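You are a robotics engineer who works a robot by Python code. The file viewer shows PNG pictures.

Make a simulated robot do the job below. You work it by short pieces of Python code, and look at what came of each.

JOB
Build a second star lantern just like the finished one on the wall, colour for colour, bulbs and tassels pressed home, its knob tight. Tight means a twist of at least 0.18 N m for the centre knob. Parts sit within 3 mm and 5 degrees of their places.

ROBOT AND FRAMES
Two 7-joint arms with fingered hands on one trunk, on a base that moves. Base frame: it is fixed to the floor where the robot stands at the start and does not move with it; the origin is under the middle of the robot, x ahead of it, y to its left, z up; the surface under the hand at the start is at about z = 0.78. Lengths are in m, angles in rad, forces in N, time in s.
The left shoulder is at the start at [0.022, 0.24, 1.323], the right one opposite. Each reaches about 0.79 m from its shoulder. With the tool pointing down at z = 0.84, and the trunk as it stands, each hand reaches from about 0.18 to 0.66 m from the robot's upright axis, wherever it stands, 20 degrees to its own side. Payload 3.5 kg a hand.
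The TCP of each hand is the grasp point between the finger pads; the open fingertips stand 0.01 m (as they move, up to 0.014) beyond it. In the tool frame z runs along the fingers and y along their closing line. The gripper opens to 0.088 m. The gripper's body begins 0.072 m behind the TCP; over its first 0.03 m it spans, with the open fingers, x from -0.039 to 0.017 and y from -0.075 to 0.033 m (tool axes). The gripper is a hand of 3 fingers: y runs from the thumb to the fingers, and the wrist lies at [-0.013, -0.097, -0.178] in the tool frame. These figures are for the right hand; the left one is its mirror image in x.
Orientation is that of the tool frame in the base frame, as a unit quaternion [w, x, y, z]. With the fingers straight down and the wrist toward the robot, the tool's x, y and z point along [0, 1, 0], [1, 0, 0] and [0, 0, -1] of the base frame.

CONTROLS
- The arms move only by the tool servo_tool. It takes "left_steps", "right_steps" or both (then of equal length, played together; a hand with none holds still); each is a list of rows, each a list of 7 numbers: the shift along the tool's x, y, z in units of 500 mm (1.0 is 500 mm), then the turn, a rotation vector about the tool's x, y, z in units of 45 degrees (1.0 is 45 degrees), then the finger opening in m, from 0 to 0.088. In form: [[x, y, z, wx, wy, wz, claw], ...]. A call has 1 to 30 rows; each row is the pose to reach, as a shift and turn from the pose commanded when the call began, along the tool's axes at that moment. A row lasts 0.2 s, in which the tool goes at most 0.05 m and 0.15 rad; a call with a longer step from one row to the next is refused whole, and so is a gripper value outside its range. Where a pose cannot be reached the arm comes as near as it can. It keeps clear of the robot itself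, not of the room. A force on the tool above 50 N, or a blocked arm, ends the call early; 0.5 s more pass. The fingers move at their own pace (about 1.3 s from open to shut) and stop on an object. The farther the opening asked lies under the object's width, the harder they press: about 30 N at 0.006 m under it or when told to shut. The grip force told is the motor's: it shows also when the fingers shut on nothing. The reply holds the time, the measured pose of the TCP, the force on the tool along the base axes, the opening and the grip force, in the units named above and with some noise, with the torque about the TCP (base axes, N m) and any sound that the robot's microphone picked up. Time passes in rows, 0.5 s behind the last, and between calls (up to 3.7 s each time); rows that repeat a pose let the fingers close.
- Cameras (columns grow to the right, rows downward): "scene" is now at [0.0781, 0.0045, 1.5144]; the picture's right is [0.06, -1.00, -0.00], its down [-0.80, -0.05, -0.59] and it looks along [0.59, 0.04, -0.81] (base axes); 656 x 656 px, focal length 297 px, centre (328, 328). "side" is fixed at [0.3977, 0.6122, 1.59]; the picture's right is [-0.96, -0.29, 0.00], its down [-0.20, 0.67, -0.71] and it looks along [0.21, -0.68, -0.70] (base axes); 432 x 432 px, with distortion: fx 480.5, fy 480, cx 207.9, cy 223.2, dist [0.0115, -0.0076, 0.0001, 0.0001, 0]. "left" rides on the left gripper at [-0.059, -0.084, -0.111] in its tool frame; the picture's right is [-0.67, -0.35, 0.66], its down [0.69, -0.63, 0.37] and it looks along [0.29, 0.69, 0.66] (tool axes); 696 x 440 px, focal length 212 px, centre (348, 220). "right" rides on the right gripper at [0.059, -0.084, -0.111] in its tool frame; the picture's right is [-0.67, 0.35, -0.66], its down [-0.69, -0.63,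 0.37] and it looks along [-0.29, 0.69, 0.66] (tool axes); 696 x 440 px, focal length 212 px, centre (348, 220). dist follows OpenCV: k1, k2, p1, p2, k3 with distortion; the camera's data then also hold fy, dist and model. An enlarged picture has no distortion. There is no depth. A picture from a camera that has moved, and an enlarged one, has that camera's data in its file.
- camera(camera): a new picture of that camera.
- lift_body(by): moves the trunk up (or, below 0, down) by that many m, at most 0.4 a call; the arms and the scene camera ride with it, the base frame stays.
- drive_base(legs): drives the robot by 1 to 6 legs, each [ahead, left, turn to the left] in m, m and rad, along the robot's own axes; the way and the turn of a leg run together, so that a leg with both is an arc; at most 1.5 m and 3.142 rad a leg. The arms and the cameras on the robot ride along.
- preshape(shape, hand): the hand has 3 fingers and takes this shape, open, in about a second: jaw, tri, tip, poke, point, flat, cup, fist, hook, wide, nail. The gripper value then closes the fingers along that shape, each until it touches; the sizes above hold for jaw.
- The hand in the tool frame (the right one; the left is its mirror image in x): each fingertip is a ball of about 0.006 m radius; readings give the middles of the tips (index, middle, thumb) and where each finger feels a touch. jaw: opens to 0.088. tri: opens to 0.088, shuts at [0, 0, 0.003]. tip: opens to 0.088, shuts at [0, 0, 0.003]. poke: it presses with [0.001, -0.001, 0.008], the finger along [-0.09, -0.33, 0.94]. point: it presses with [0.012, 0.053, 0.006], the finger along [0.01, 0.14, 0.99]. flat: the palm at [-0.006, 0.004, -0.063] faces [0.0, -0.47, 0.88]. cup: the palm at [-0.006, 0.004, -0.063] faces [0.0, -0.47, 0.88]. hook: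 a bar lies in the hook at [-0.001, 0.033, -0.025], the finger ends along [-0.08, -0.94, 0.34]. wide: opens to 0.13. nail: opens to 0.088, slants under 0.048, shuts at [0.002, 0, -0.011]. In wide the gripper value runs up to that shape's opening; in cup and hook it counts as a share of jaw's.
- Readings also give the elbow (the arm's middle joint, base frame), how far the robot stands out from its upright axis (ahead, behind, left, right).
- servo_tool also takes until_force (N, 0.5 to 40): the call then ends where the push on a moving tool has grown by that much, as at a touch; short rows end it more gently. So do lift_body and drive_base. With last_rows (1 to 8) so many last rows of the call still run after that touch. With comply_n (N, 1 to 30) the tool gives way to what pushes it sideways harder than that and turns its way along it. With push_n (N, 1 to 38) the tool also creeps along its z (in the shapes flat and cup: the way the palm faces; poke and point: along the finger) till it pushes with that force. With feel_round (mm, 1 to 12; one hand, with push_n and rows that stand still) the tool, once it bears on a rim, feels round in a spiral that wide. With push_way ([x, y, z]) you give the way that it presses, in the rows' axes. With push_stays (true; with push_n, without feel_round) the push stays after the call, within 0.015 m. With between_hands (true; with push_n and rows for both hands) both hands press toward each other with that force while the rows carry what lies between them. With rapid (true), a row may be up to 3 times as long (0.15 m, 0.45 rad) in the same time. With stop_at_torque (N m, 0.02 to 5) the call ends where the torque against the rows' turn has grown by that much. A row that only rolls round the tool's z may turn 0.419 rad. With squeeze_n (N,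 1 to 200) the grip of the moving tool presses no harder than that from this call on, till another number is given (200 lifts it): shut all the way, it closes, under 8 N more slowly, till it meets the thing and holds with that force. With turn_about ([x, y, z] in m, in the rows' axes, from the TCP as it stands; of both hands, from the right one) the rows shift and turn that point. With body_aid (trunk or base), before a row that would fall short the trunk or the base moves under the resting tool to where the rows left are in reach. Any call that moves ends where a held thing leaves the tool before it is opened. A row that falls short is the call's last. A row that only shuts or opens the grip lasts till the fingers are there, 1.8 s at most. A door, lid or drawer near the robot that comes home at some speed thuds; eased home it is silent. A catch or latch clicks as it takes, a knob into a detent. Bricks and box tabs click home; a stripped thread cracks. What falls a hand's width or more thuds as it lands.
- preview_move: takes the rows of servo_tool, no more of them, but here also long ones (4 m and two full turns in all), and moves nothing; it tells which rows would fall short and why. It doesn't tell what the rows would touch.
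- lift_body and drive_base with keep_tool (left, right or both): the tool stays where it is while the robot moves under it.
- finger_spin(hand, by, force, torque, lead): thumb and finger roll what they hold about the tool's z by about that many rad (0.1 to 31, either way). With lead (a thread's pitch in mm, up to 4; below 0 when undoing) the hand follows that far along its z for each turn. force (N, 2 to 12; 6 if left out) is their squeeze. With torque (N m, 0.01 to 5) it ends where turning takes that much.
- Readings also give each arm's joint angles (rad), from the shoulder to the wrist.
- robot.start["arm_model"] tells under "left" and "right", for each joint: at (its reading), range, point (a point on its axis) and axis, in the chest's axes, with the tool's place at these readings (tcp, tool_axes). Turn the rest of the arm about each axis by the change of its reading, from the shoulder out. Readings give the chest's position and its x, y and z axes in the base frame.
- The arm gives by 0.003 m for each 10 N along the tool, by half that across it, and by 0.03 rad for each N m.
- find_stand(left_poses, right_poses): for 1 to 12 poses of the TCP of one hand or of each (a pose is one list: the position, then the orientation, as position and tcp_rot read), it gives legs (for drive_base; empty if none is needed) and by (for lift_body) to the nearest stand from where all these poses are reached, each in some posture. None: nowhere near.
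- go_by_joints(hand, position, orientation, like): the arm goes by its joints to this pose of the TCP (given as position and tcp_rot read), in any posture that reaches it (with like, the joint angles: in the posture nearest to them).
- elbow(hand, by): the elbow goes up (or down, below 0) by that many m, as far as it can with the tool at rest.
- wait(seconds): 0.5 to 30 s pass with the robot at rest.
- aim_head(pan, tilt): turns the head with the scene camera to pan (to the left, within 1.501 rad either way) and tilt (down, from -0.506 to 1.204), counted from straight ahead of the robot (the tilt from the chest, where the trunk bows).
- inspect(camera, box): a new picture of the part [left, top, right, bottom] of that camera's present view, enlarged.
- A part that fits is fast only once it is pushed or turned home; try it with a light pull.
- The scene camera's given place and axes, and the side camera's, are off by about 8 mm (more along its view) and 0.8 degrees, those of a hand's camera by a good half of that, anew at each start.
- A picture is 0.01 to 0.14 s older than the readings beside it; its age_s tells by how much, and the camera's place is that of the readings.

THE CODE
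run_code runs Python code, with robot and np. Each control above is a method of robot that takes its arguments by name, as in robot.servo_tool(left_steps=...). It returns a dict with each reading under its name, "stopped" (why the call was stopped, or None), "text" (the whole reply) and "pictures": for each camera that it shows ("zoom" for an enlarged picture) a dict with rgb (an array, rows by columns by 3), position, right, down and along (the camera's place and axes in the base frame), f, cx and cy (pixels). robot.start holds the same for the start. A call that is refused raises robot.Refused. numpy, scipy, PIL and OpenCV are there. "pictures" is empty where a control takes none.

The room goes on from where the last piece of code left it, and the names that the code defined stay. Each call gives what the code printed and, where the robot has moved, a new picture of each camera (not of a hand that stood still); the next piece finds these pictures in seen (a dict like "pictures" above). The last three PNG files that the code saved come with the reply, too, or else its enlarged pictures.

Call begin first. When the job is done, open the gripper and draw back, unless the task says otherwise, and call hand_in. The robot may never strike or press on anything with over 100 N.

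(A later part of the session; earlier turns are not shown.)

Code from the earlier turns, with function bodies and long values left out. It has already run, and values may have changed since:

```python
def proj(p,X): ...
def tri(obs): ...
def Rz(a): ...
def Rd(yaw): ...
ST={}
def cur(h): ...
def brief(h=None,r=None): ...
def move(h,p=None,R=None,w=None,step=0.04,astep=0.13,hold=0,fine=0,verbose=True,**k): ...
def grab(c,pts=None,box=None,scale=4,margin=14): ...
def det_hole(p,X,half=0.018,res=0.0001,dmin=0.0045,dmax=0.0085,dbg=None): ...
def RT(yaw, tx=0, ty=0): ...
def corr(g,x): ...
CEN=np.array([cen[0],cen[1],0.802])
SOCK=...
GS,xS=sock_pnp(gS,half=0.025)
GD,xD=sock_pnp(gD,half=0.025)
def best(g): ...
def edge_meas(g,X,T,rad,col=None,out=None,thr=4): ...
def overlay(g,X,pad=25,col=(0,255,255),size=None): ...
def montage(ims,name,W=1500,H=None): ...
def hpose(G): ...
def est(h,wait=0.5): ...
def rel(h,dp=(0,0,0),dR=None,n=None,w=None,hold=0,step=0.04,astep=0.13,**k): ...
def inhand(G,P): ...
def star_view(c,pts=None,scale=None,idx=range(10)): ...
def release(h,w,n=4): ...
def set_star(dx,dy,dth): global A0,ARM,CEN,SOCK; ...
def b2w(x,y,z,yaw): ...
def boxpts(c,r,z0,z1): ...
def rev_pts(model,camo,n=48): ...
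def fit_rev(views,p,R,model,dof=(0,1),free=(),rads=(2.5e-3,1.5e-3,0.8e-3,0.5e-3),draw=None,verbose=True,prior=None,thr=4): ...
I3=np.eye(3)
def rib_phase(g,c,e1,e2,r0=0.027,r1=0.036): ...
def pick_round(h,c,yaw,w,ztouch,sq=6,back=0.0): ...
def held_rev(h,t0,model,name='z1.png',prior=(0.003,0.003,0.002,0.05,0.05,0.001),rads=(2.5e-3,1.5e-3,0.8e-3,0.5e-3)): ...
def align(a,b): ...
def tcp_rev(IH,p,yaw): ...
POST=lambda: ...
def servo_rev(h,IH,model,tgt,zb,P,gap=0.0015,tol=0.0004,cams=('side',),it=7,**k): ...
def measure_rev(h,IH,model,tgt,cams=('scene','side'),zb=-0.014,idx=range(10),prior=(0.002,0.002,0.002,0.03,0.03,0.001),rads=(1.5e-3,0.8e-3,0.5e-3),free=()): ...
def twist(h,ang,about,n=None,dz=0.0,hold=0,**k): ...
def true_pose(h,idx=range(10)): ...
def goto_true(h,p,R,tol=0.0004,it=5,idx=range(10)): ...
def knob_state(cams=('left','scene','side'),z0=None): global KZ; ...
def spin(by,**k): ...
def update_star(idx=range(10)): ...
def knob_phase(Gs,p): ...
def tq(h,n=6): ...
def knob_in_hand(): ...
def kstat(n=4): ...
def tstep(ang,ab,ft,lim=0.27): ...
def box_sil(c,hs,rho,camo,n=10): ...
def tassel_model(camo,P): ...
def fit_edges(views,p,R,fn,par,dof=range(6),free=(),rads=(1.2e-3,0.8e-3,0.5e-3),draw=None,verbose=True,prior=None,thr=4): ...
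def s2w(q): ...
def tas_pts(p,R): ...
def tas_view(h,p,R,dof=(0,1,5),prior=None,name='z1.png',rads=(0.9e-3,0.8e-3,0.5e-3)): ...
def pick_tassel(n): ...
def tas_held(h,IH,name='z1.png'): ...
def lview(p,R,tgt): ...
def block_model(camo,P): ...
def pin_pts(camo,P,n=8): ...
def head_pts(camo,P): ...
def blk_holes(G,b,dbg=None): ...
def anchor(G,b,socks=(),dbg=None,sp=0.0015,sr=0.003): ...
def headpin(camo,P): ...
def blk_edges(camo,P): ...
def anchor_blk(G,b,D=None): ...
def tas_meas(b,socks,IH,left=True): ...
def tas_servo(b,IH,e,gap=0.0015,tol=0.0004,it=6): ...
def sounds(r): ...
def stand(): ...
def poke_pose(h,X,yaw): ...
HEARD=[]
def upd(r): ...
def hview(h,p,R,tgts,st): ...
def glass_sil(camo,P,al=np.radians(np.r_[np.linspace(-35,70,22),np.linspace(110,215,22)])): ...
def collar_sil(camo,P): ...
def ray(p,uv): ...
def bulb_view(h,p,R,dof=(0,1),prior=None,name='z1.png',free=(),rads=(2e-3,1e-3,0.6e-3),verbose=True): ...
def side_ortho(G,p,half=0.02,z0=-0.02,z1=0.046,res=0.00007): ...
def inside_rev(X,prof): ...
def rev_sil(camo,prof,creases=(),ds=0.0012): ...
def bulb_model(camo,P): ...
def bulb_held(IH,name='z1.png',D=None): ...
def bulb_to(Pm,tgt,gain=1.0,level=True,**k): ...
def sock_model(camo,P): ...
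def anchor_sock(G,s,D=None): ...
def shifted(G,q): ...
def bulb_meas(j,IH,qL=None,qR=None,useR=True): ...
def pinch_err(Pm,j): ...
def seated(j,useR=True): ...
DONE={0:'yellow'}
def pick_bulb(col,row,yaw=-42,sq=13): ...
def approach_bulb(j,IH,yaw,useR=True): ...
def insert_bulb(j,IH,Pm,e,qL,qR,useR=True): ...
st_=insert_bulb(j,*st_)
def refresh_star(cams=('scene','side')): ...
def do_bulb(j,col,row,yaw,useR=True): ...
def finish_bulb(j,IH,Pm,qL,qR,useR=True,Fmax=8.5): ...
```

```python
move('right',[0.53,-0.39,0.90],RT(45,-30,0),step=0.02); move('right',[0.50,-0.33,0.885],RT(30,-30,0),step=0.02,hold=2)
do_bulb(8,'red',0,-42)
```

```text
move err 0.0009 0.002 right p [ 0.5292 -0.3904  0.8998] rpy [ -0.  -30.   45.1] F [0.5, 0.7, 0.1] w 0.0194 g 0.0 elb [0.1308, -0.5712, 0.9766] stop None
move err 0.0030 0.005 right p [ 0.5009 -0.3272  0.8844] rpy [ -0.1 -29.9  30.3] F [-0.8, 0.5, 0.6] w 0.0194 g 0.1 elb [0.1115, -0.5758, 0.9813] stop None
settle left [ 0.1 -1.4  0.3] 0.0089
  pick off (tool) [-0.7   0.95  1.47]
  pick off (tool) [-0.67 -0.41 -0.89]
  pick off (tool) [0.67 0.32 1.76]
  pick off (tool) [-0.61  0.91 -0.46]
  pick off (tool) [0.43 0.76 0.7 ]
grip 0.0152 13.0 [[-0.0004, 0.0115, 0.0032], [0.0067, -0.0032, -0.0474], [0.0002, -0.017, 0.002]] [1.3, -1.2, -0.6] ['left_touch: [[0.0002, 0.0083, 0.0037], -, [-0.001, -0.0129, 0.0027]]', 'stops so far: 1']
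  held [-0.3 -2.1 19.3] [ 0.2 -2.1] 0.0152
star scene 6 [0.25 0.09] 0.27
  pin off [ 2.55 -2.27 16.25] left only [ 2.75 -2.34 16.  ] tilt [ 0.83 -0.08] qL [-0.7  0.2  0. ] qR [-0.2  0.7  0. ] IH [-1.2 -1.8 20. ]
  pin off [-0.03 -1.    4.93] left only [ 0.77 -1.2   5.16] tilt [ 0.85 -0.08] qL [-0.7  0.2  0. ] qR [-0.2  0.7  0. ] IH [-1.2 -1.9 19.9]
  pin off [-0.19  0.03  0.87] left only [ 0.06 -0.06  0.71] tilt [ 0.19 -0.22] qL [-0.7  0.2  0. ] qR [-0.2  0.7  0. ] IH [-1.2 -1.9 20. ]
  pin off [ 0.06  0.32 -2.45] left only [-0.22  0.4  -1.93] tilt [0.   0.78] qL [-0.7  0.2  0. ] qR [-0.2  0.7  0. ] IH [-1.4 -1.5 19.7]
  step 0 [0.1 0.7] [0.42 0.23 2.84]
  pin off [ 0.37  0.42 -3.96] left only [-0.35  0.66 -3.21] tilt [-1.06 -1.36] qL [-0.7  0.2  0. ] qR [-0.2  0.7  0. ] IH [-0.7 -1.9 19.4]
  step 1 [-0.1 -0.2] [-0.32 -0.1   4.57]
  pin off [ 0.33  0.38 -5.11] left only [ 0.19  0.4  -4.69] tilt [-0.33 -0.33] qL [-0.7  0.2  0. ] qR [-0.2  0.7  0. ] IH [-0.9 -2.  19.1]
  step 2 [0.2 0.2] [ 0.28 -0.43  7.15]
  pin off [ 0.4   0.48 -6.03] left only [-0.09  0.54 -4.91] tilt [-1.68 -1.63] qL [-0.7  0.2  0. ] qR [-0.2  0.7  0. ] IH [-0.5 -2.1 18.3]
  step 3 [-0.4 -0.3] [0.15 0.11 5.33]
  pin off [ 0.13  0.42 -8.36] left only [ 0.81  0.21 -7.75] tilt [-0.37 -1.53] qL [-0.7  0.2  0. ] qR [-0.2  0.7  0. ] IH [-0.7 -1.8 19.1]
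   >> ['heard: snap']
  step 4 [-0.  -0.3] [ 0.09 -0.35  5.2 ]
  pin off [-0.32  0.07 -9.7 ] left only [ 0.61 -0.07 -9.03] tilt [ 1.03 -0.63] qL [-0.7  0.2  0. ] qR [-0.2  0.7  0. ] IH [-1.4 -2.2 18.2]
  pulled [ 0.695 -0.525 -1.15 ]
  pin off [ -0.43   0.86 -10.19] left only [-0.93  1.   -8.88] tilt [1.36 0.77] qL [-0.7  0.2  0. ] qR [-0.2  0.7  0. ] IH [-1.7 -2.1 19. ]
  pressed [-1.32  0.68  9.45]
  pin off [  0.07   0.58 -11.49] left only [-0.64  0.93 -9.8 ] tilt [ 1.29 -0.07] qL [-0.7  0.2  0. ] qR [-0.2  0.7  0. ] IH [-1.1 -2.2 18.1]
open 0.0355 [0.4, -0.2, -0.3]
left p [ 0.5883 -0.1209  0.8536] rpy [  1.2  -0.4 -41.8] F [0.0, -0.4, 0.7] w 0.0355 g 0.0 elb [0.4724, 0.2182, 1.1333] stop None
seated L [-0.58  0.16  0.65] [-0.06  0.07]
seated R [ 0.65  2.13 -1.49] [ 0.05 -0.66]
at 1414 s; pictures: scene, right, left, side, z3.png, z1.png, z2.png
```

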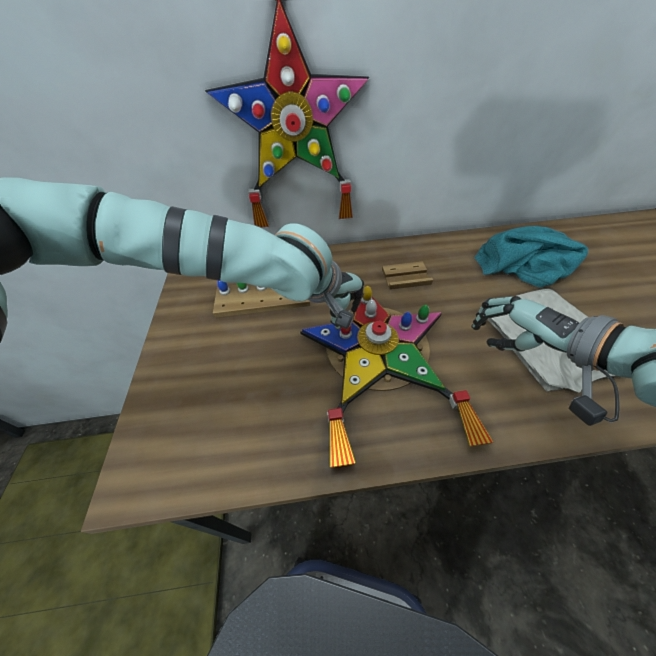

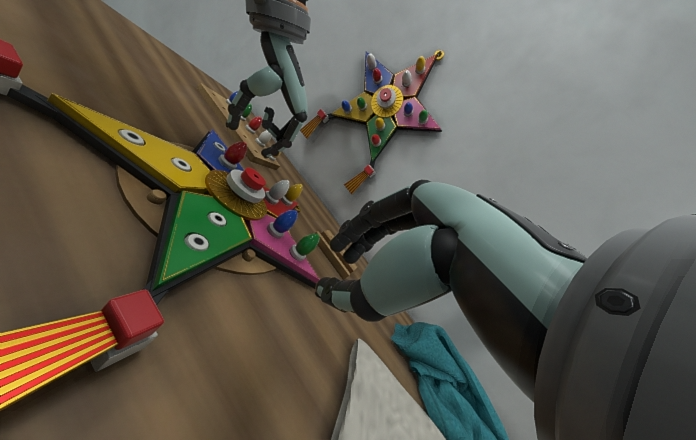

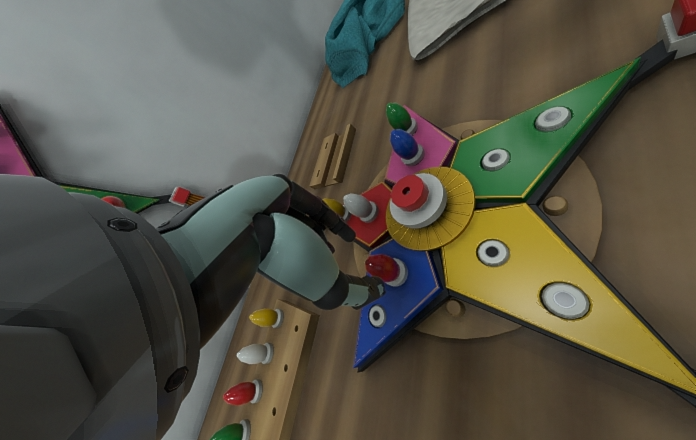

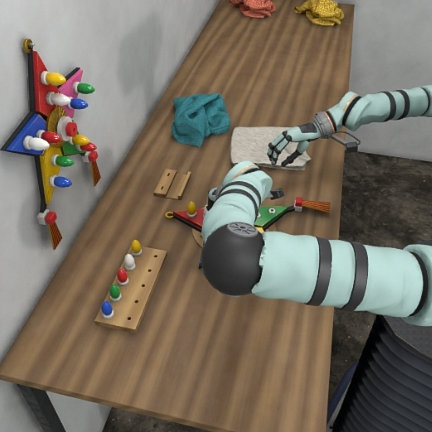

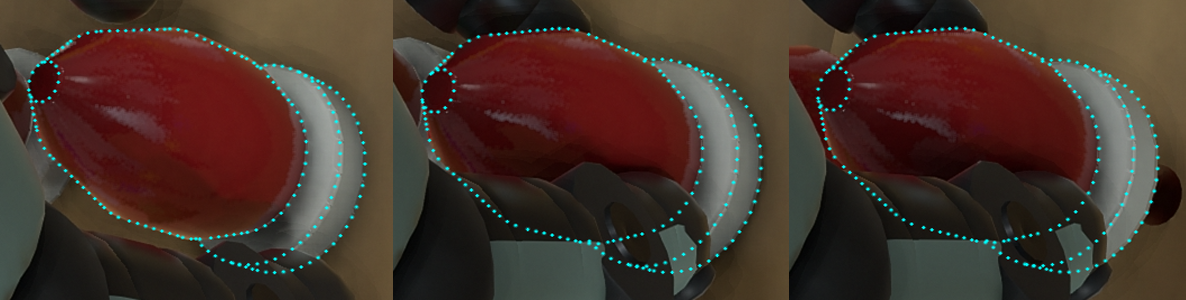

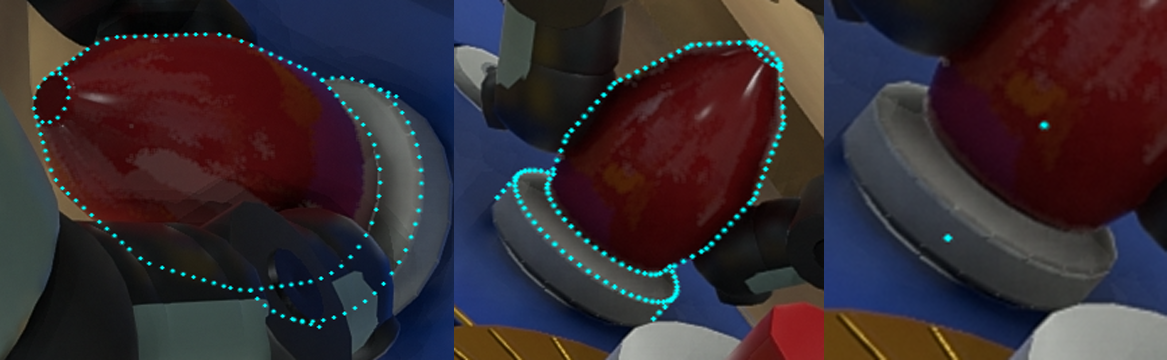

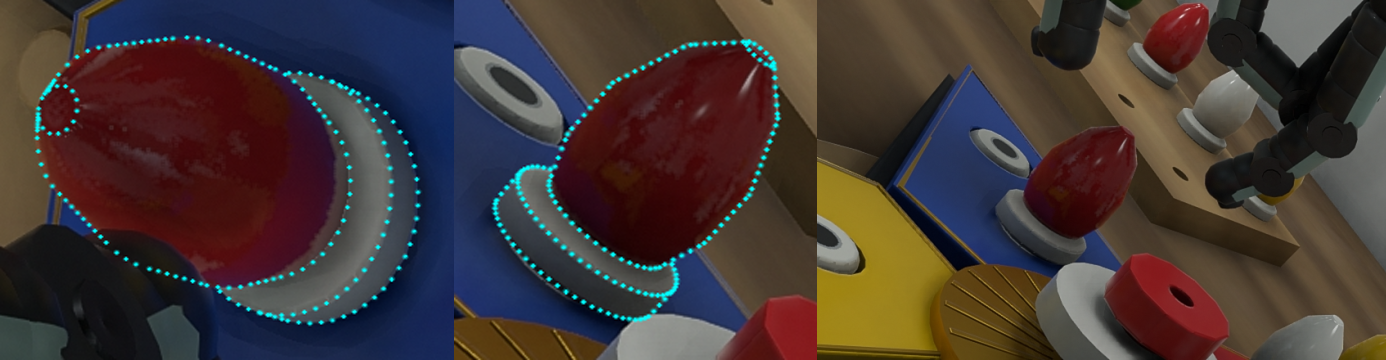

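```python
do_bulb(9,'white',1,-42)
```

```text
settle left [ 0.8 -0.9  0.7] 0.0038
  pick off (tool) [2.   1.32 3.3 ]
  pick off (tool) [-0.54 -0.67 -0.49]
grip 0.0146 13.1 [[-0.0034, 0.0119, 0.0036], [0.0067, -0.0035, -0.0465], [-0.0005, -0.0146, 0.0017]] [0.8, 0.4, 0.0] ['left_touch: [[-0.0021, 0.0098, 0.004], -, [-0.0002, -0.011, 0.0019]]', 'stops so far: 1']
  held [-3.5 -1.7 19.1] [ 0.9 -0.4] 0.0142
star scene 5 [-0.19  0.46] 0.16
  (hole found by edges only) left
  pin off [ 1.77  0.16 12.95] left only [ 1.14  0.34 14.38] tilt [ 1.36 -0.36] qL [ 0.1 -0.5  0. ] qR [-1.  -0.6  0. ] IH [-3.7 -1.6 19.3]
  pin off [-1.66  0.94  5.15] left only [-2.15  1.13  6.47] tilt [0.31 0.06] qL [ 0.1 -0.5  0. ] qR [-1.  -0.6  0. ] IH [-3.8 -1.7 19.2]
  pin off [1.44 1.19 2.19] left only [0.94 1.41 3.2 ] tilt [-0.01  0.19] qL [ 0.1 -0.5  0. ] qR [-1.  -0.6  0. ] IH [-3.7 -1.6 19.3]
  pin off [-1.89 -0.36  0.86] left only [-2.36 -0.13  1.85] tilt [0.1  0.28] qL [ 0.1 -0.5  0. ] qR [-1.  -0.6  0. ] IH [-3.7 -1.5 19.4]
  pin off [ 0.83 -0.33  1.89] left only [ 0.67 -0.25  2.29] tilt [-0.2   0.14] qL [ 0.1 -0.5  0. ] qR [-1.  -0.6  0. ] IH [-3.7 -1.6 19.5]
  pin off [0.22 1.04 2.44] left only [-0.3   1.26  3.78] tilt [0.59 0.07] qL [ 0.1 -0.5  0. ] qR [-1.  -0.6  0. ] IH [-3.7 -1.6 19.4]
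  pin off [ 0.24 -0.82  1.67] left only [-0.47 -0.55  3.02] tilt [0.22 0.23] qL [ 0.1 -0.5  0. ] qR [-1.  -0.6  0. ] IH [-3.7 -1.6 19.4]
  pin off [-0.83  0.68 -0.74] left only [-0.85  0.68 -0.59] tilt [-2.22 -0.63] qL [ 0.1 -0.5  0. ] qR [-1.  -0.6  0. ] IH [-3.2 -1.7 18.9]
Traceback (most recent call last):
  File "code159", line 1, in <module>
    do_bulb(9,'white',1,-42)
    ~~~~~~~^^^^^^^^^^^^^^^^^
  File "code155", line 13, in do_bulb
    s_=insert_bulb(j,*s_,useR=useR); globals()['st_']=s_; IH,Pm,e,qL,qR=s_; finish_bulb(j,IH,Pm,qL,qR,useR); DONE[j]=col
  File "code153", line 39, in insert_bulb
    assert e[2]<-0.001
           ^^^^^^^^^^^
AssertionError
at 1447 s; pictures: scene, left, side, z3.png, z1.png
```

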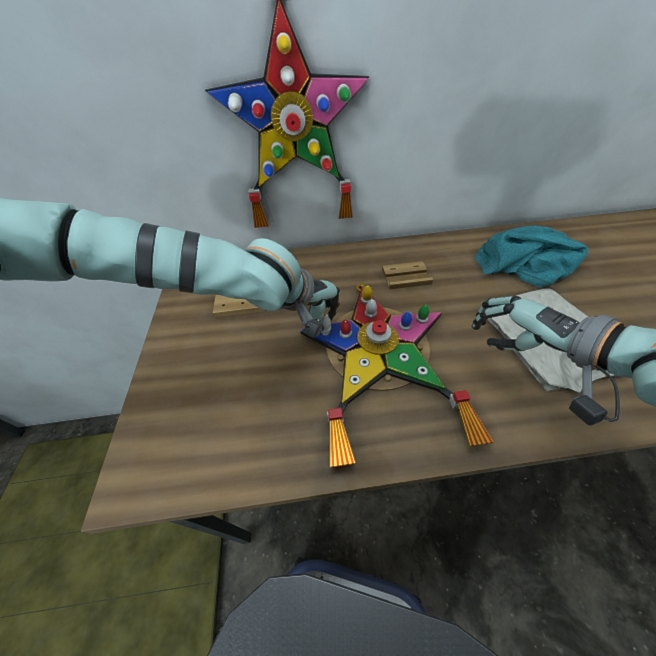

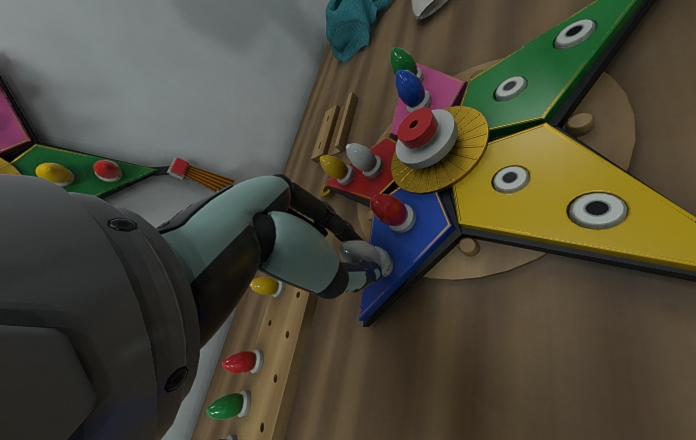

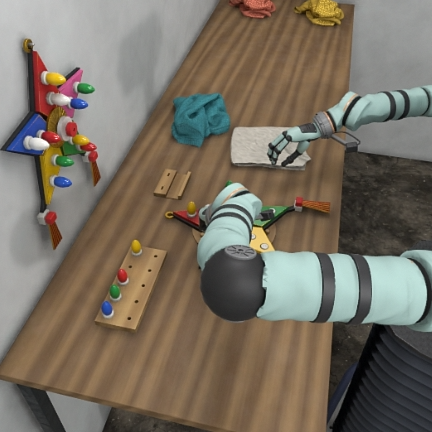

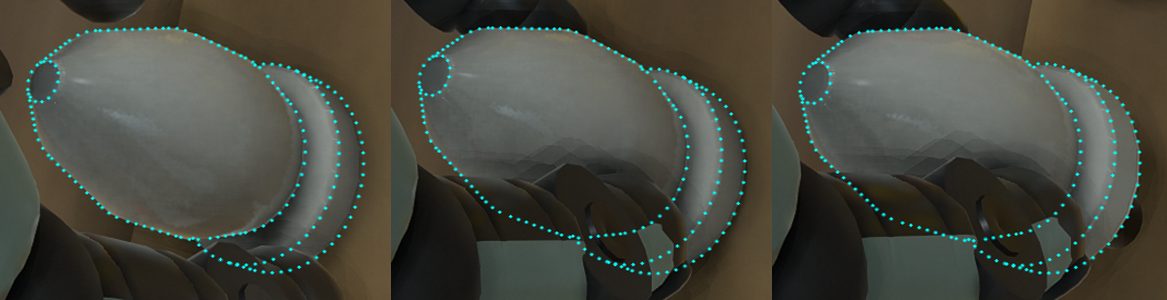

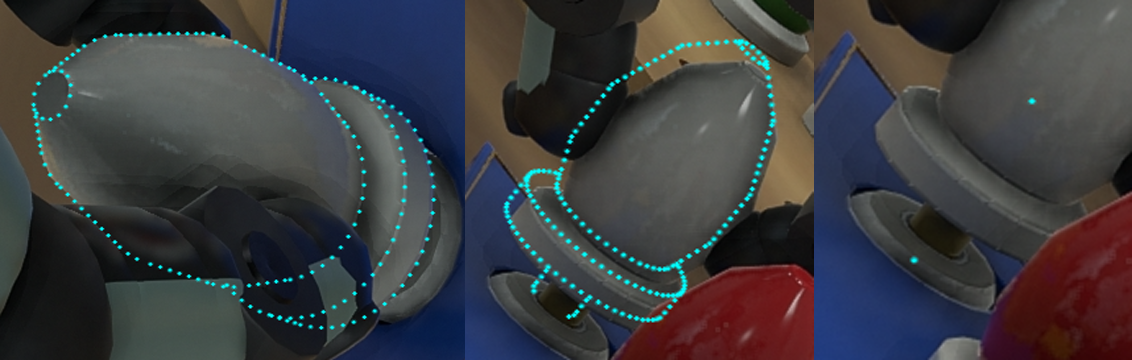

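```python
def fit_score(views,p,R,par):
    n=0
    for g in views:
        X,T=bulb_model(R.T@(g['position']-p),par); sc=g['f']/((p-g['position'])@np.array(g['along'])); uv,nn,ok=edge_meas(g,X@R.T+p,T@R.T,3)
        n+=(ok&(np.abs(((proj(g,X@R.T+p)-uv)*nn).sum(1))/sc<0.0002)).mean()
    return n/len(views)
def bulb_meas(j,IH,qL=None,qR=None,useR=True):
    s=SOCK[j]; pe,Re=est('left'); p=pe+Re@IH[0]; D=[]
    GL=best(grab('left',np.vstack([boxpts(s,0.010,0.80,0.803),boxpts(p,0.012,p[2],p[2]+0.04)]),scale=6,margin=1)); pe,Re=hpose(GL)
    p,R,_=fit_edges([GL],pe+Re@IH[0],Re@IH[1],bulb_model,dict(zmin=0),dof=range(5),prior=(0.001,0.001,0.0007,0.03,0.03,0.01),rads=(1.5e-3,0.8e-3,0.5e-3),verbose=False)
    IH=inhand(GL,(p,R))
    if qL is None: qL=anchor_sock(GL,s,D)
    p=p-qL; eL=p+R@[0,0,-0.01]-s; vs=[shifted(GL,qL)]
    if useR:
        GR=best(grab('right',boxpts(s,0.014,0.80,p[2]+0.04),scale=6,margin=1))
        if qR is None: qR=anchor_sock(GR,s,D)
        vs.append(shifted(GR,qR))
    v=vs[0]['position']-p; v/=v[2]; res=[]
    for dz in ((0,-0.0015,0.0015,-0.003) if useR else (0,)):
        par=dict(zmin=min(0,s[2]-p[2]-dz+0.0005)); q,Rq,_=fit_edges(vs,p+dz*v,R,bulb_model,par,dof=range(5),prior=(0.001,0.001,0.001,0.02,0.02,0.01),rads=(1.5e-3,0.8e-3,0.5e-3),verbose=False)
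        res.append((fit_score(vs,q,Rq,par),q,Rq,par))
        if res[-1][0]>0.62: break
    sc,p,R,par=max(res,key=lambda t:t[0])
    for g in vs: D.append(overlay(g,bulb_model(R.T@(g['position']-p),par)[0]@R.T+p))
    if useR: D.append(overlay(vs[1],np.array([s-[0,0,0.004],p+[0,0,0.012]]),pad=50))
    montage(D,'z1.png',H=360); e=p+R@[0,0,-0.01]-s
    print('  pin off',(e*1000).round(2),'left only',(eL*1000).round(2),'tilt',np.degrees(R[:2,2]).round(2),'score',round(sc,2),'qL',(qL*1000).round(1),'qR',None if qR is None else (qR*1000).round(1),'IH',(IH[0]*1000).round(1))
    return IH,(p,R),e,qL,qR
j=9; IH,Pm,e,qL,qR=st_
IH,Pm,e,qL,qR=bulb_meas(j,IH,np.array([-0.001,0.0,0]),qR); print(pinch_err(Pm,j),tq('left',2)[1],ST['left_fingertips'],ST['left_touch'])
```

```text
pin off [ 0.11  0.23 -0.37] left only [ 0.18  0.22 -0.58] tilt [-2.54 -0.36] score 0.44 qL [-1.  0.  0.] qR [-1.  -0.6  0. ] IH [-3.3 -1.7 18.8]
[-0.0011  0.0001] [ 0.41  -0.375  1.525] [[-0.0008, 0.0113, 0.003], [0.0077, -0.0025, -0.0486], [-0.0036, -0.0149, 0.0029]] [[-0.0027, 0.0092, 0.0032], None, [-0.0021, -0.0105, 0.0029]]
at 1449 s; pictures: scene, side, z1.png
```

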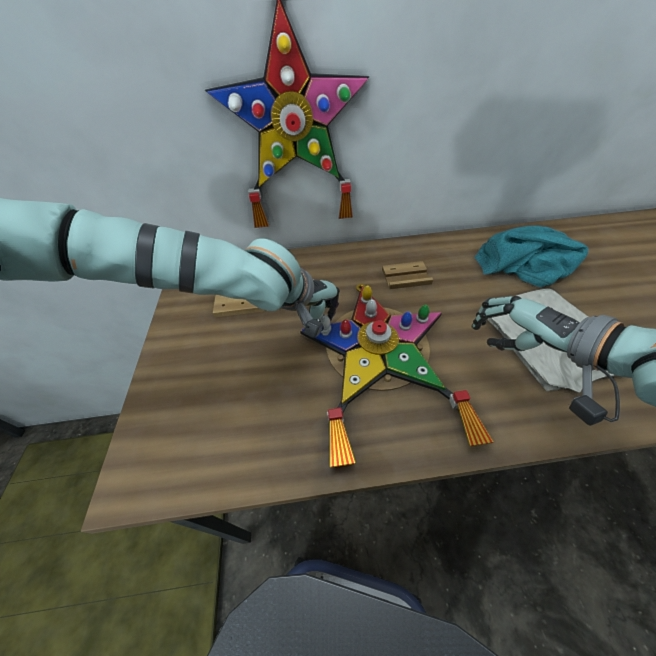

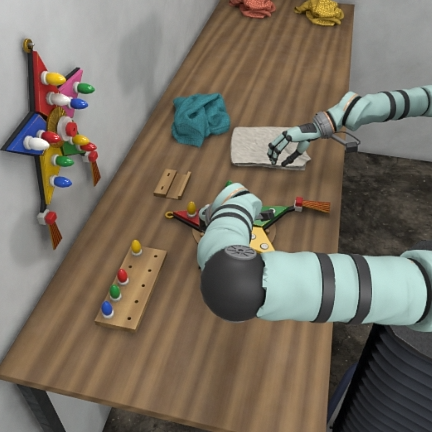

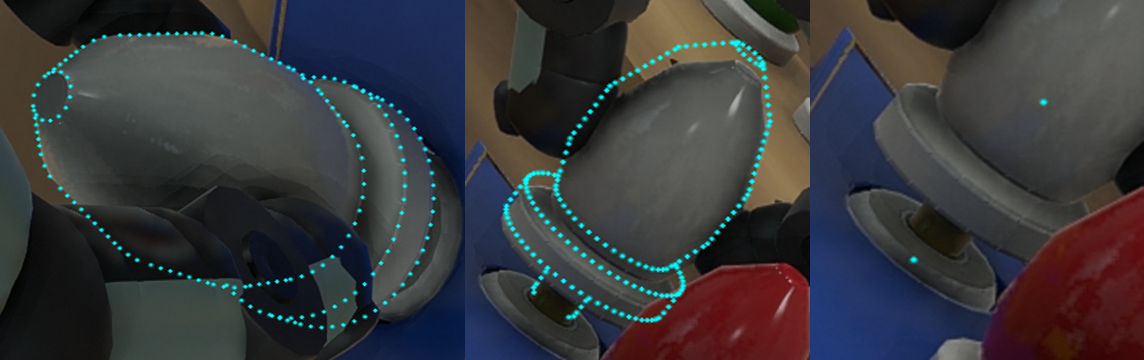

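```python
s=SOCK[9]; upd(robot.wait(seconds=0.5))
GR=best(grab('right',boxpts(s,0.02,0.80,0.85),scale=6,margin=1)); D=[]
q=anchor_sock(GR,s,D); print(q)
Gs=shifted(GR,qR)
for dz in(0.006,0.0075):
    p,R,_=fit_edges([Gs],s+[0,0,dz],I3,bulb_model,dict(zmin=-0.005),dof=range(5),prior=(0.0005,0.0005,0.003,0.05,0.05,0.01),rads=(2.5e-3,1.5e-3,0.8e-3,0.5e-3),draw=D); print((p-s)*1000,fit_score([Gs],p,R,dict(zmin=0)))
GL=star_view('left',idx=(4,5,6,7)); print(hpose(GL)[0],est('left',0)[0],cur('left')[0])
montage(D+[GR['rgb']],'z1.png',H=400)
```

```text
(hole found by edges only) right
[-0.0009 -0.0006  0.    ]
p [ 0.5987 -0.0785  0.8085] rpy [-0.49 -0.45  0.  ] n 131 med 0.079 inl 101 {}
[1.9822 2.3299 6.5047] 0.5290697674418605
p [ 0.5986 -0.0786  0.8083] rpy [-1.63  0.59 -0.  ] n 128 med 0.074 inl 103 {}
[1.8796 2.2041 6.3266] 0.5174418604651163
left 4 sockets [0.2 0.1 0.5 0.5 0.3 0.3] px 0.011
[ 0.5985 -0.0797  0.8298] [ 0.5983 -0.0795  0.8303] [ 0.5983 -0.0804  0.8307]
at 1449 s; pictures: scene, side, z1.png
```

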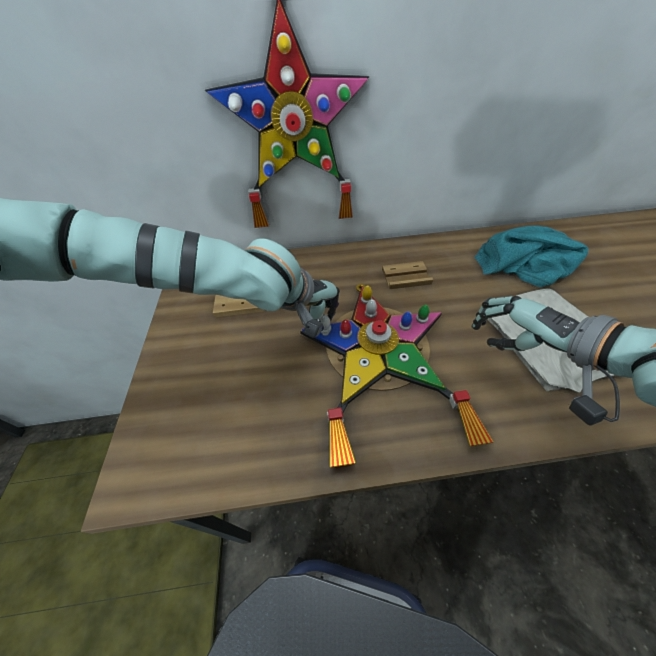

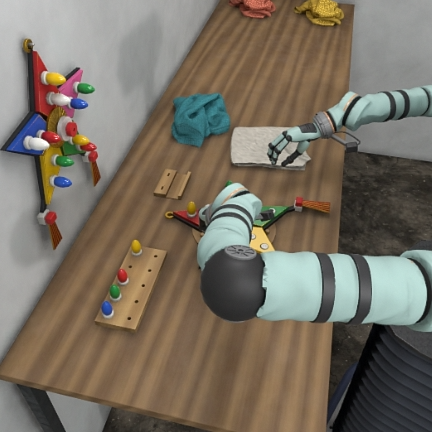

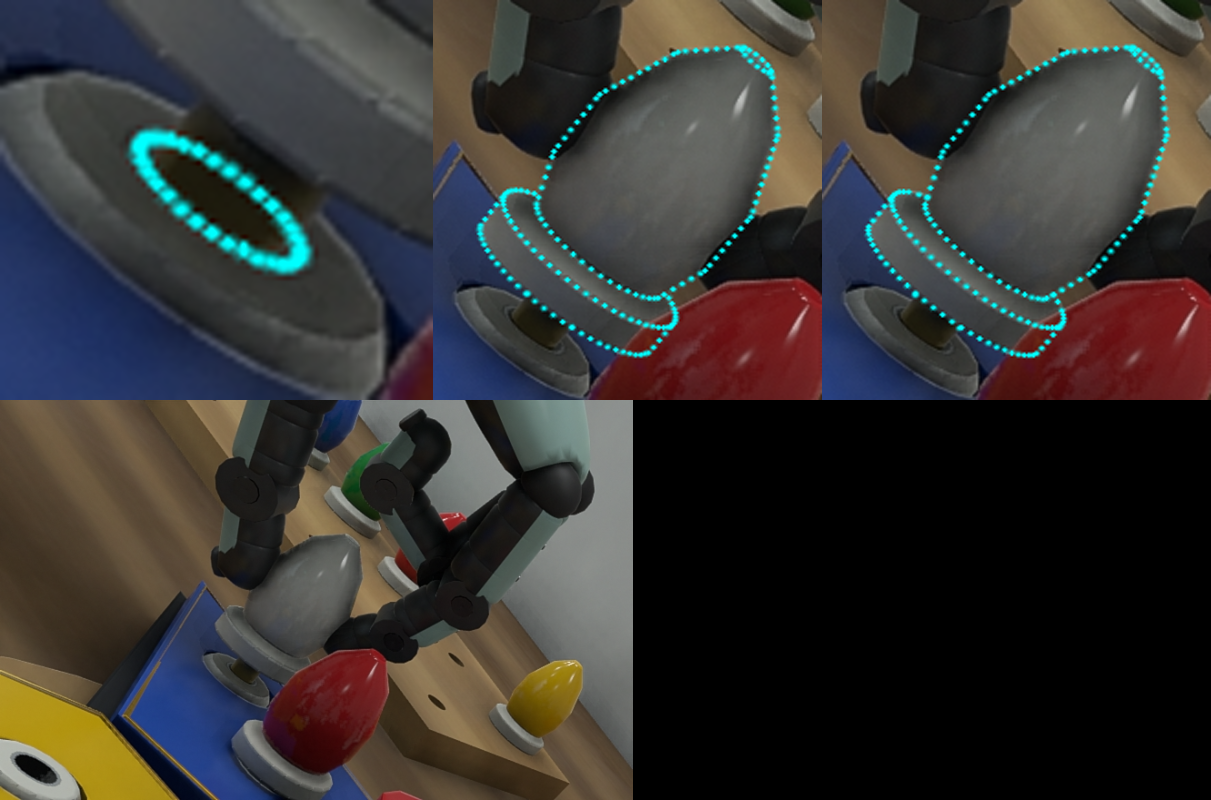

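```python
def bulb_meas(j,IH,qL=None,qR=None,useR=True):
    s=SOCK[j]; pe,Re=est('left'); p=pe+Re@IH[0]; D=[]
    GL=best(grab('left',np.vstack([boxpts(s,0.010,0.80,0.803),boxpts(p,0.012,p[2],p[2]+0.04)]),scale=6,margin=1)); pe,Re=hpose(GL)
    p,R,_=fit_edges([GL],pe+Re@IH[0],Re@IH[1],bulb_model,dict(zmin=0),dof=range(5),prior=(0.001,0.001,0.0007,0.03,0.03,0.01),rads=(1.5e-3,0.8e-3,0.5e-3),verbose=False)
    IH=inhand(GL,(p,R))
    if qL is None: qL=anchor_sock(GL,s,D)
    p=p-qL; eL=p+R@[0,0,-0.01]-s; vs=[shifted(GL,qL)]; starts=[p]
    if useR:
        GR=best(grab('right',boxpts(s,0.014,0.80,p[2]+0.04),scale=6,margin=1))
        if qR is None: qR=anchor_sock(GR,s,D)
        vs.append(shifted(GR,qR))
        pr,_,_=fit_edges(vs[1:],p,R,bulb_model,dict(zmin=0),dof=range(3),prior=(0.002,)*6,rads=(3e-3,2e-3,1e-3),verbose=False)
        X,er=tri([(vs[0],proj(vs[0],p)[0]),(vs[1],proj(vs[1],pr)[0])]); starts=[X,p]
    res=[]
    for p0 in starts:
        par=dict(zmin=min(0,s[2]-p0[2]+0.0005)); q,Rq,_=fit_edges(vs,p0,R,bulb_model,par,dof=range(5),prior=(0.001,0.001,0.001,0.02,0.02,0.01),rads=(1.2e-3,0.8e-3,0.5e-3),verbose=False)
        res.append((min(fit_score([g],q,Rq,par) for g in vs),q,Rq,par))
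    sc,p,R,par=max(res,key=lambda t:t[0])
    for g in vs: D.append(overlay(g,bulb_model(R.T@(g['position']-p),par)[0]@R.T+p))
    if useR: D.append(overlay(vs[1],np.array([s-[0,0,0.004],p+[0,0,0.012]]),pad=50))
    montage(D,'z1.png',H=360); e=p+R@[0,0,-0.01]-s
    print('  pin off',(e*1000).round(2),'left only',(eL*1000).round(2),'tilt',np.degrees(R[:2,2]).round(2),'score',round(sc,2),'qL',(qL*1000).round(1),'qR',None if qR is None else (qR*1000).round(1),'IH',(IH[0]*1000).round(1))
    return IH,(p,R),e,qL,qR
IH,Pm,e,qL,qR=bulb_meas(j,IH,np.array([0.0,0.0,0.0005]),qR); print(pinch_err(Pm,j))
def press_bulb(j,IH,Pm,e,qL,qR,useR=True,n=14):
    n0=len(HEARD)
    for i in range(n):
        d=pinch_err(Pm,j); dz=-0.002 if np.linalg.norm(d)<0.0016 else -0.0003
        r=rel('left',np.r_[-0.6*d,dz],n=5,hold=1); F=tq('left',1)[1]; print('  step',i,(d*1000).round(1),F)
        IH,Pm,e,qL,qR=bulb_meas(j,IH,qL,qR,useR)
        if len(HEARD)>n0: break
        assert F[2]<13 and np.linalg.norm(Pm[1][:2,2])<0.16
    return IH,Pm,e,qL,qR
st_=press_bulb(j,IH,Pm,e,qL,qR,n=2)
```

```text
pin off [-0.05 -0.16 -2.57] left only [-0.46  0.14 -1.91] tilt [-0.1   1.19] score 0.37 qL [0.  0.  0.5] qR [-1.  -0.6  0. ] IH [-2.8 -1.3 19.6]
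[-0.0001  0.0004]
  step 0 [-0.1  0.4] [-1.27  0.13  2.33]
  pin off [-1.1   0.12 -4.46] left only [-0.28 -0.12 -4.97] tilt [3.55 1.8 ] score 0.31 qL [0.  0.  0.5] qR [-1.  -0.6  0. ] IH [-2.7 -1.7 20.2]
  step 1 [0.6 1. ] [-1.42  0.91  4.62]
  pin off [-1.06  0.12 -5.44] left only [-0.14  0.12 -5.76] tilt [4.04 1.93] score 0.36 qL [0.  0.  0.5] qR [-1.  -0.6  0. ] IH [-2.4 -2.  19.6]
at 1454 s; pictures: scene, side, z1.png
```

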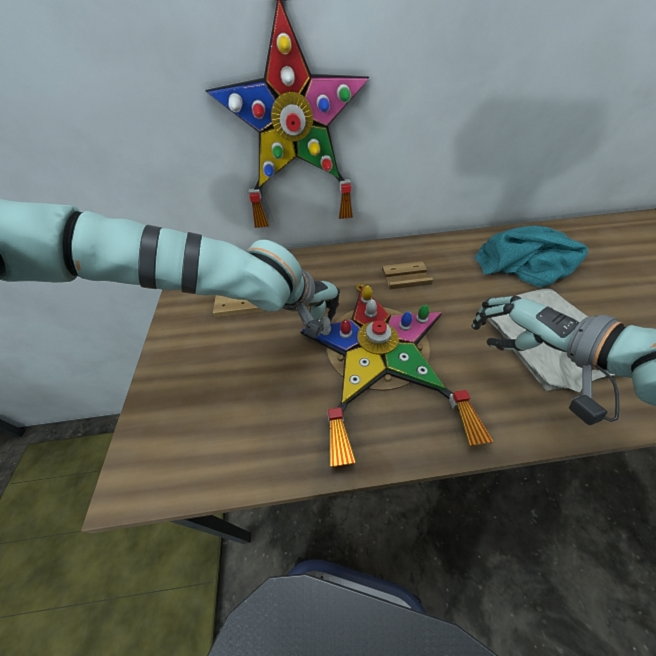

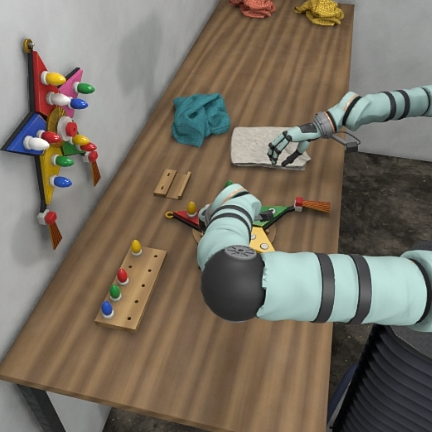

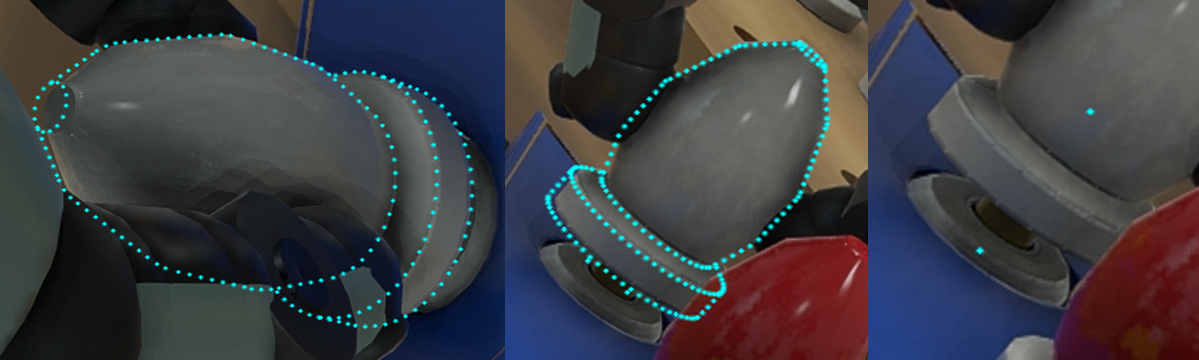

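```python
def pinch_err(Pm,j):
    a=(Pm[0]+Pm[1]@[0,0,0.017]-SOCK[j])[:2]
    return a if Pm[0][2]-SOCK[j][2]>0.0075 else 0.35*a+0.65*0.025*Pm[1][:2,2]
st_=press_bulb(j,*st_,n=8)
```

```text
step 0 [1.4 0.9] [-0.92  0.36  3.92]
  pin off [-1.06  0.14 -5.36] left only [-0.46  0.03 -5.23] tilt [2.36 0.57] score 0.33 qL [0.  0.  0.5] qR [-1.  -0.6  0. ] IH [-2.1 -2.3 18.9]
  step 1 [0.7 0.3] [-0.88  0.4   5.9 ]
  pin off [ 0.31  0.1  -6.06] left only [ 0.01  0.21 -5.57] tilt [ 0.38 -0.05] score 0.39 qL [0.  0.  0.5] qR [-1.  -0.6  0. ] IH [-1.3 -2.1 19. ]
  step 2 [0.3 0. ] [-0.47  0.06  7.65]
  pin off [ 0.13 -0.08 -6.09] left only [-0.29  0.08 -6.88] tilt [-0.77 -0.55] score 0.25 qL [0.  0.  0.5] qR [-1.  -0.6  0. ] IH [-1.  -2.  18.3]
   >> ['heard: snap']
  step 3 [-0.3 -0.3] [-0.3  -0.88  5.58]
  pin off [-2.64  0.45 -8.37] left only [-0.98 -0.02 -9.21] tilt [4.28 0.7 ] score 0.29 qL [0.  0.  0.5] qR [-1.  -0.6  0. ] IH [-1.7 -1.3 19.4]
at 1464 s; pictures: scene, left, side, z1.png
```

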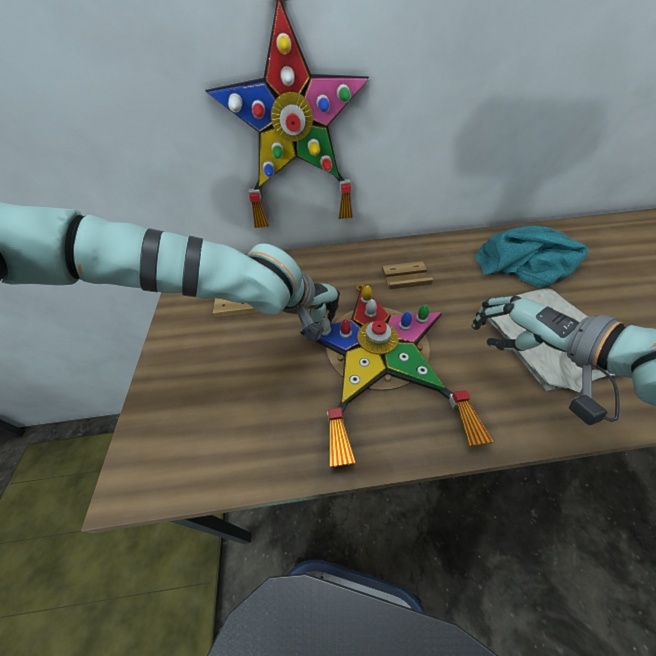

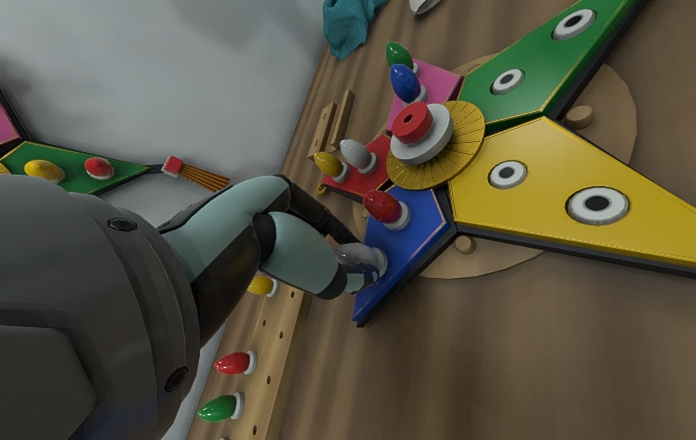

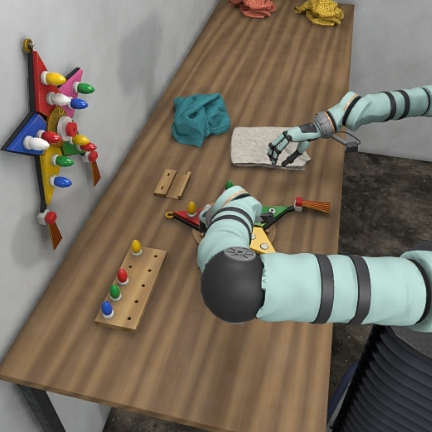

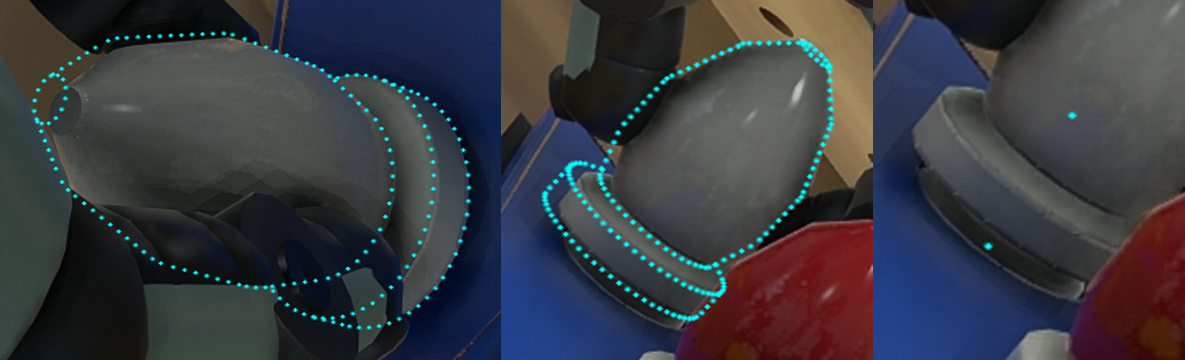

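```python
IH,Pm,e,qL,qR=st_; finish_bulb(j,IH,Pm,qL,qR); DONE[j]='white'
```

```text
pulled [-1.28  0.06 -0.87]
  pin off [-0.6  -0.04 -8.7 ] left only [-0.21 -0.2  -8.56] tilt [ 2.65 -0.29] score 0.4 qL [0.  0.  0.5] qR [-1.  -0.6  0. ] IH [-1.3 -1.9 19.7]
  pressed [-0.51  0.23  8.65]
  pin off [ -2.46  -0.29 -10.28] left only [ -0.97  -0.61 -10.62] tilt [ 3.83 -1.21] score 0.3 qL [0.  0.  0.5] qR [-1.  -0.6  0. ] IH [-0.8 -1.7 18.6]
open 0.0333 [0.9, 0.1, -0.2]
left p [ 0.5982 -0.0798  0.8537] rpy [  1.7  -0.9 -42. ] F [0.5, 0.0, 0.2] w 0.0333 g 0.1 elb [0.4608, 0.2515, 1.1438] stop None
seated L [-0.34  0.44  0.  ] [-0.09 -0.05]
seated R [-1.04 -1.92  0.16] [-0.81 -0.53]
at 1487 s; pictures: scene, left, side, z1.png, z2.png
```

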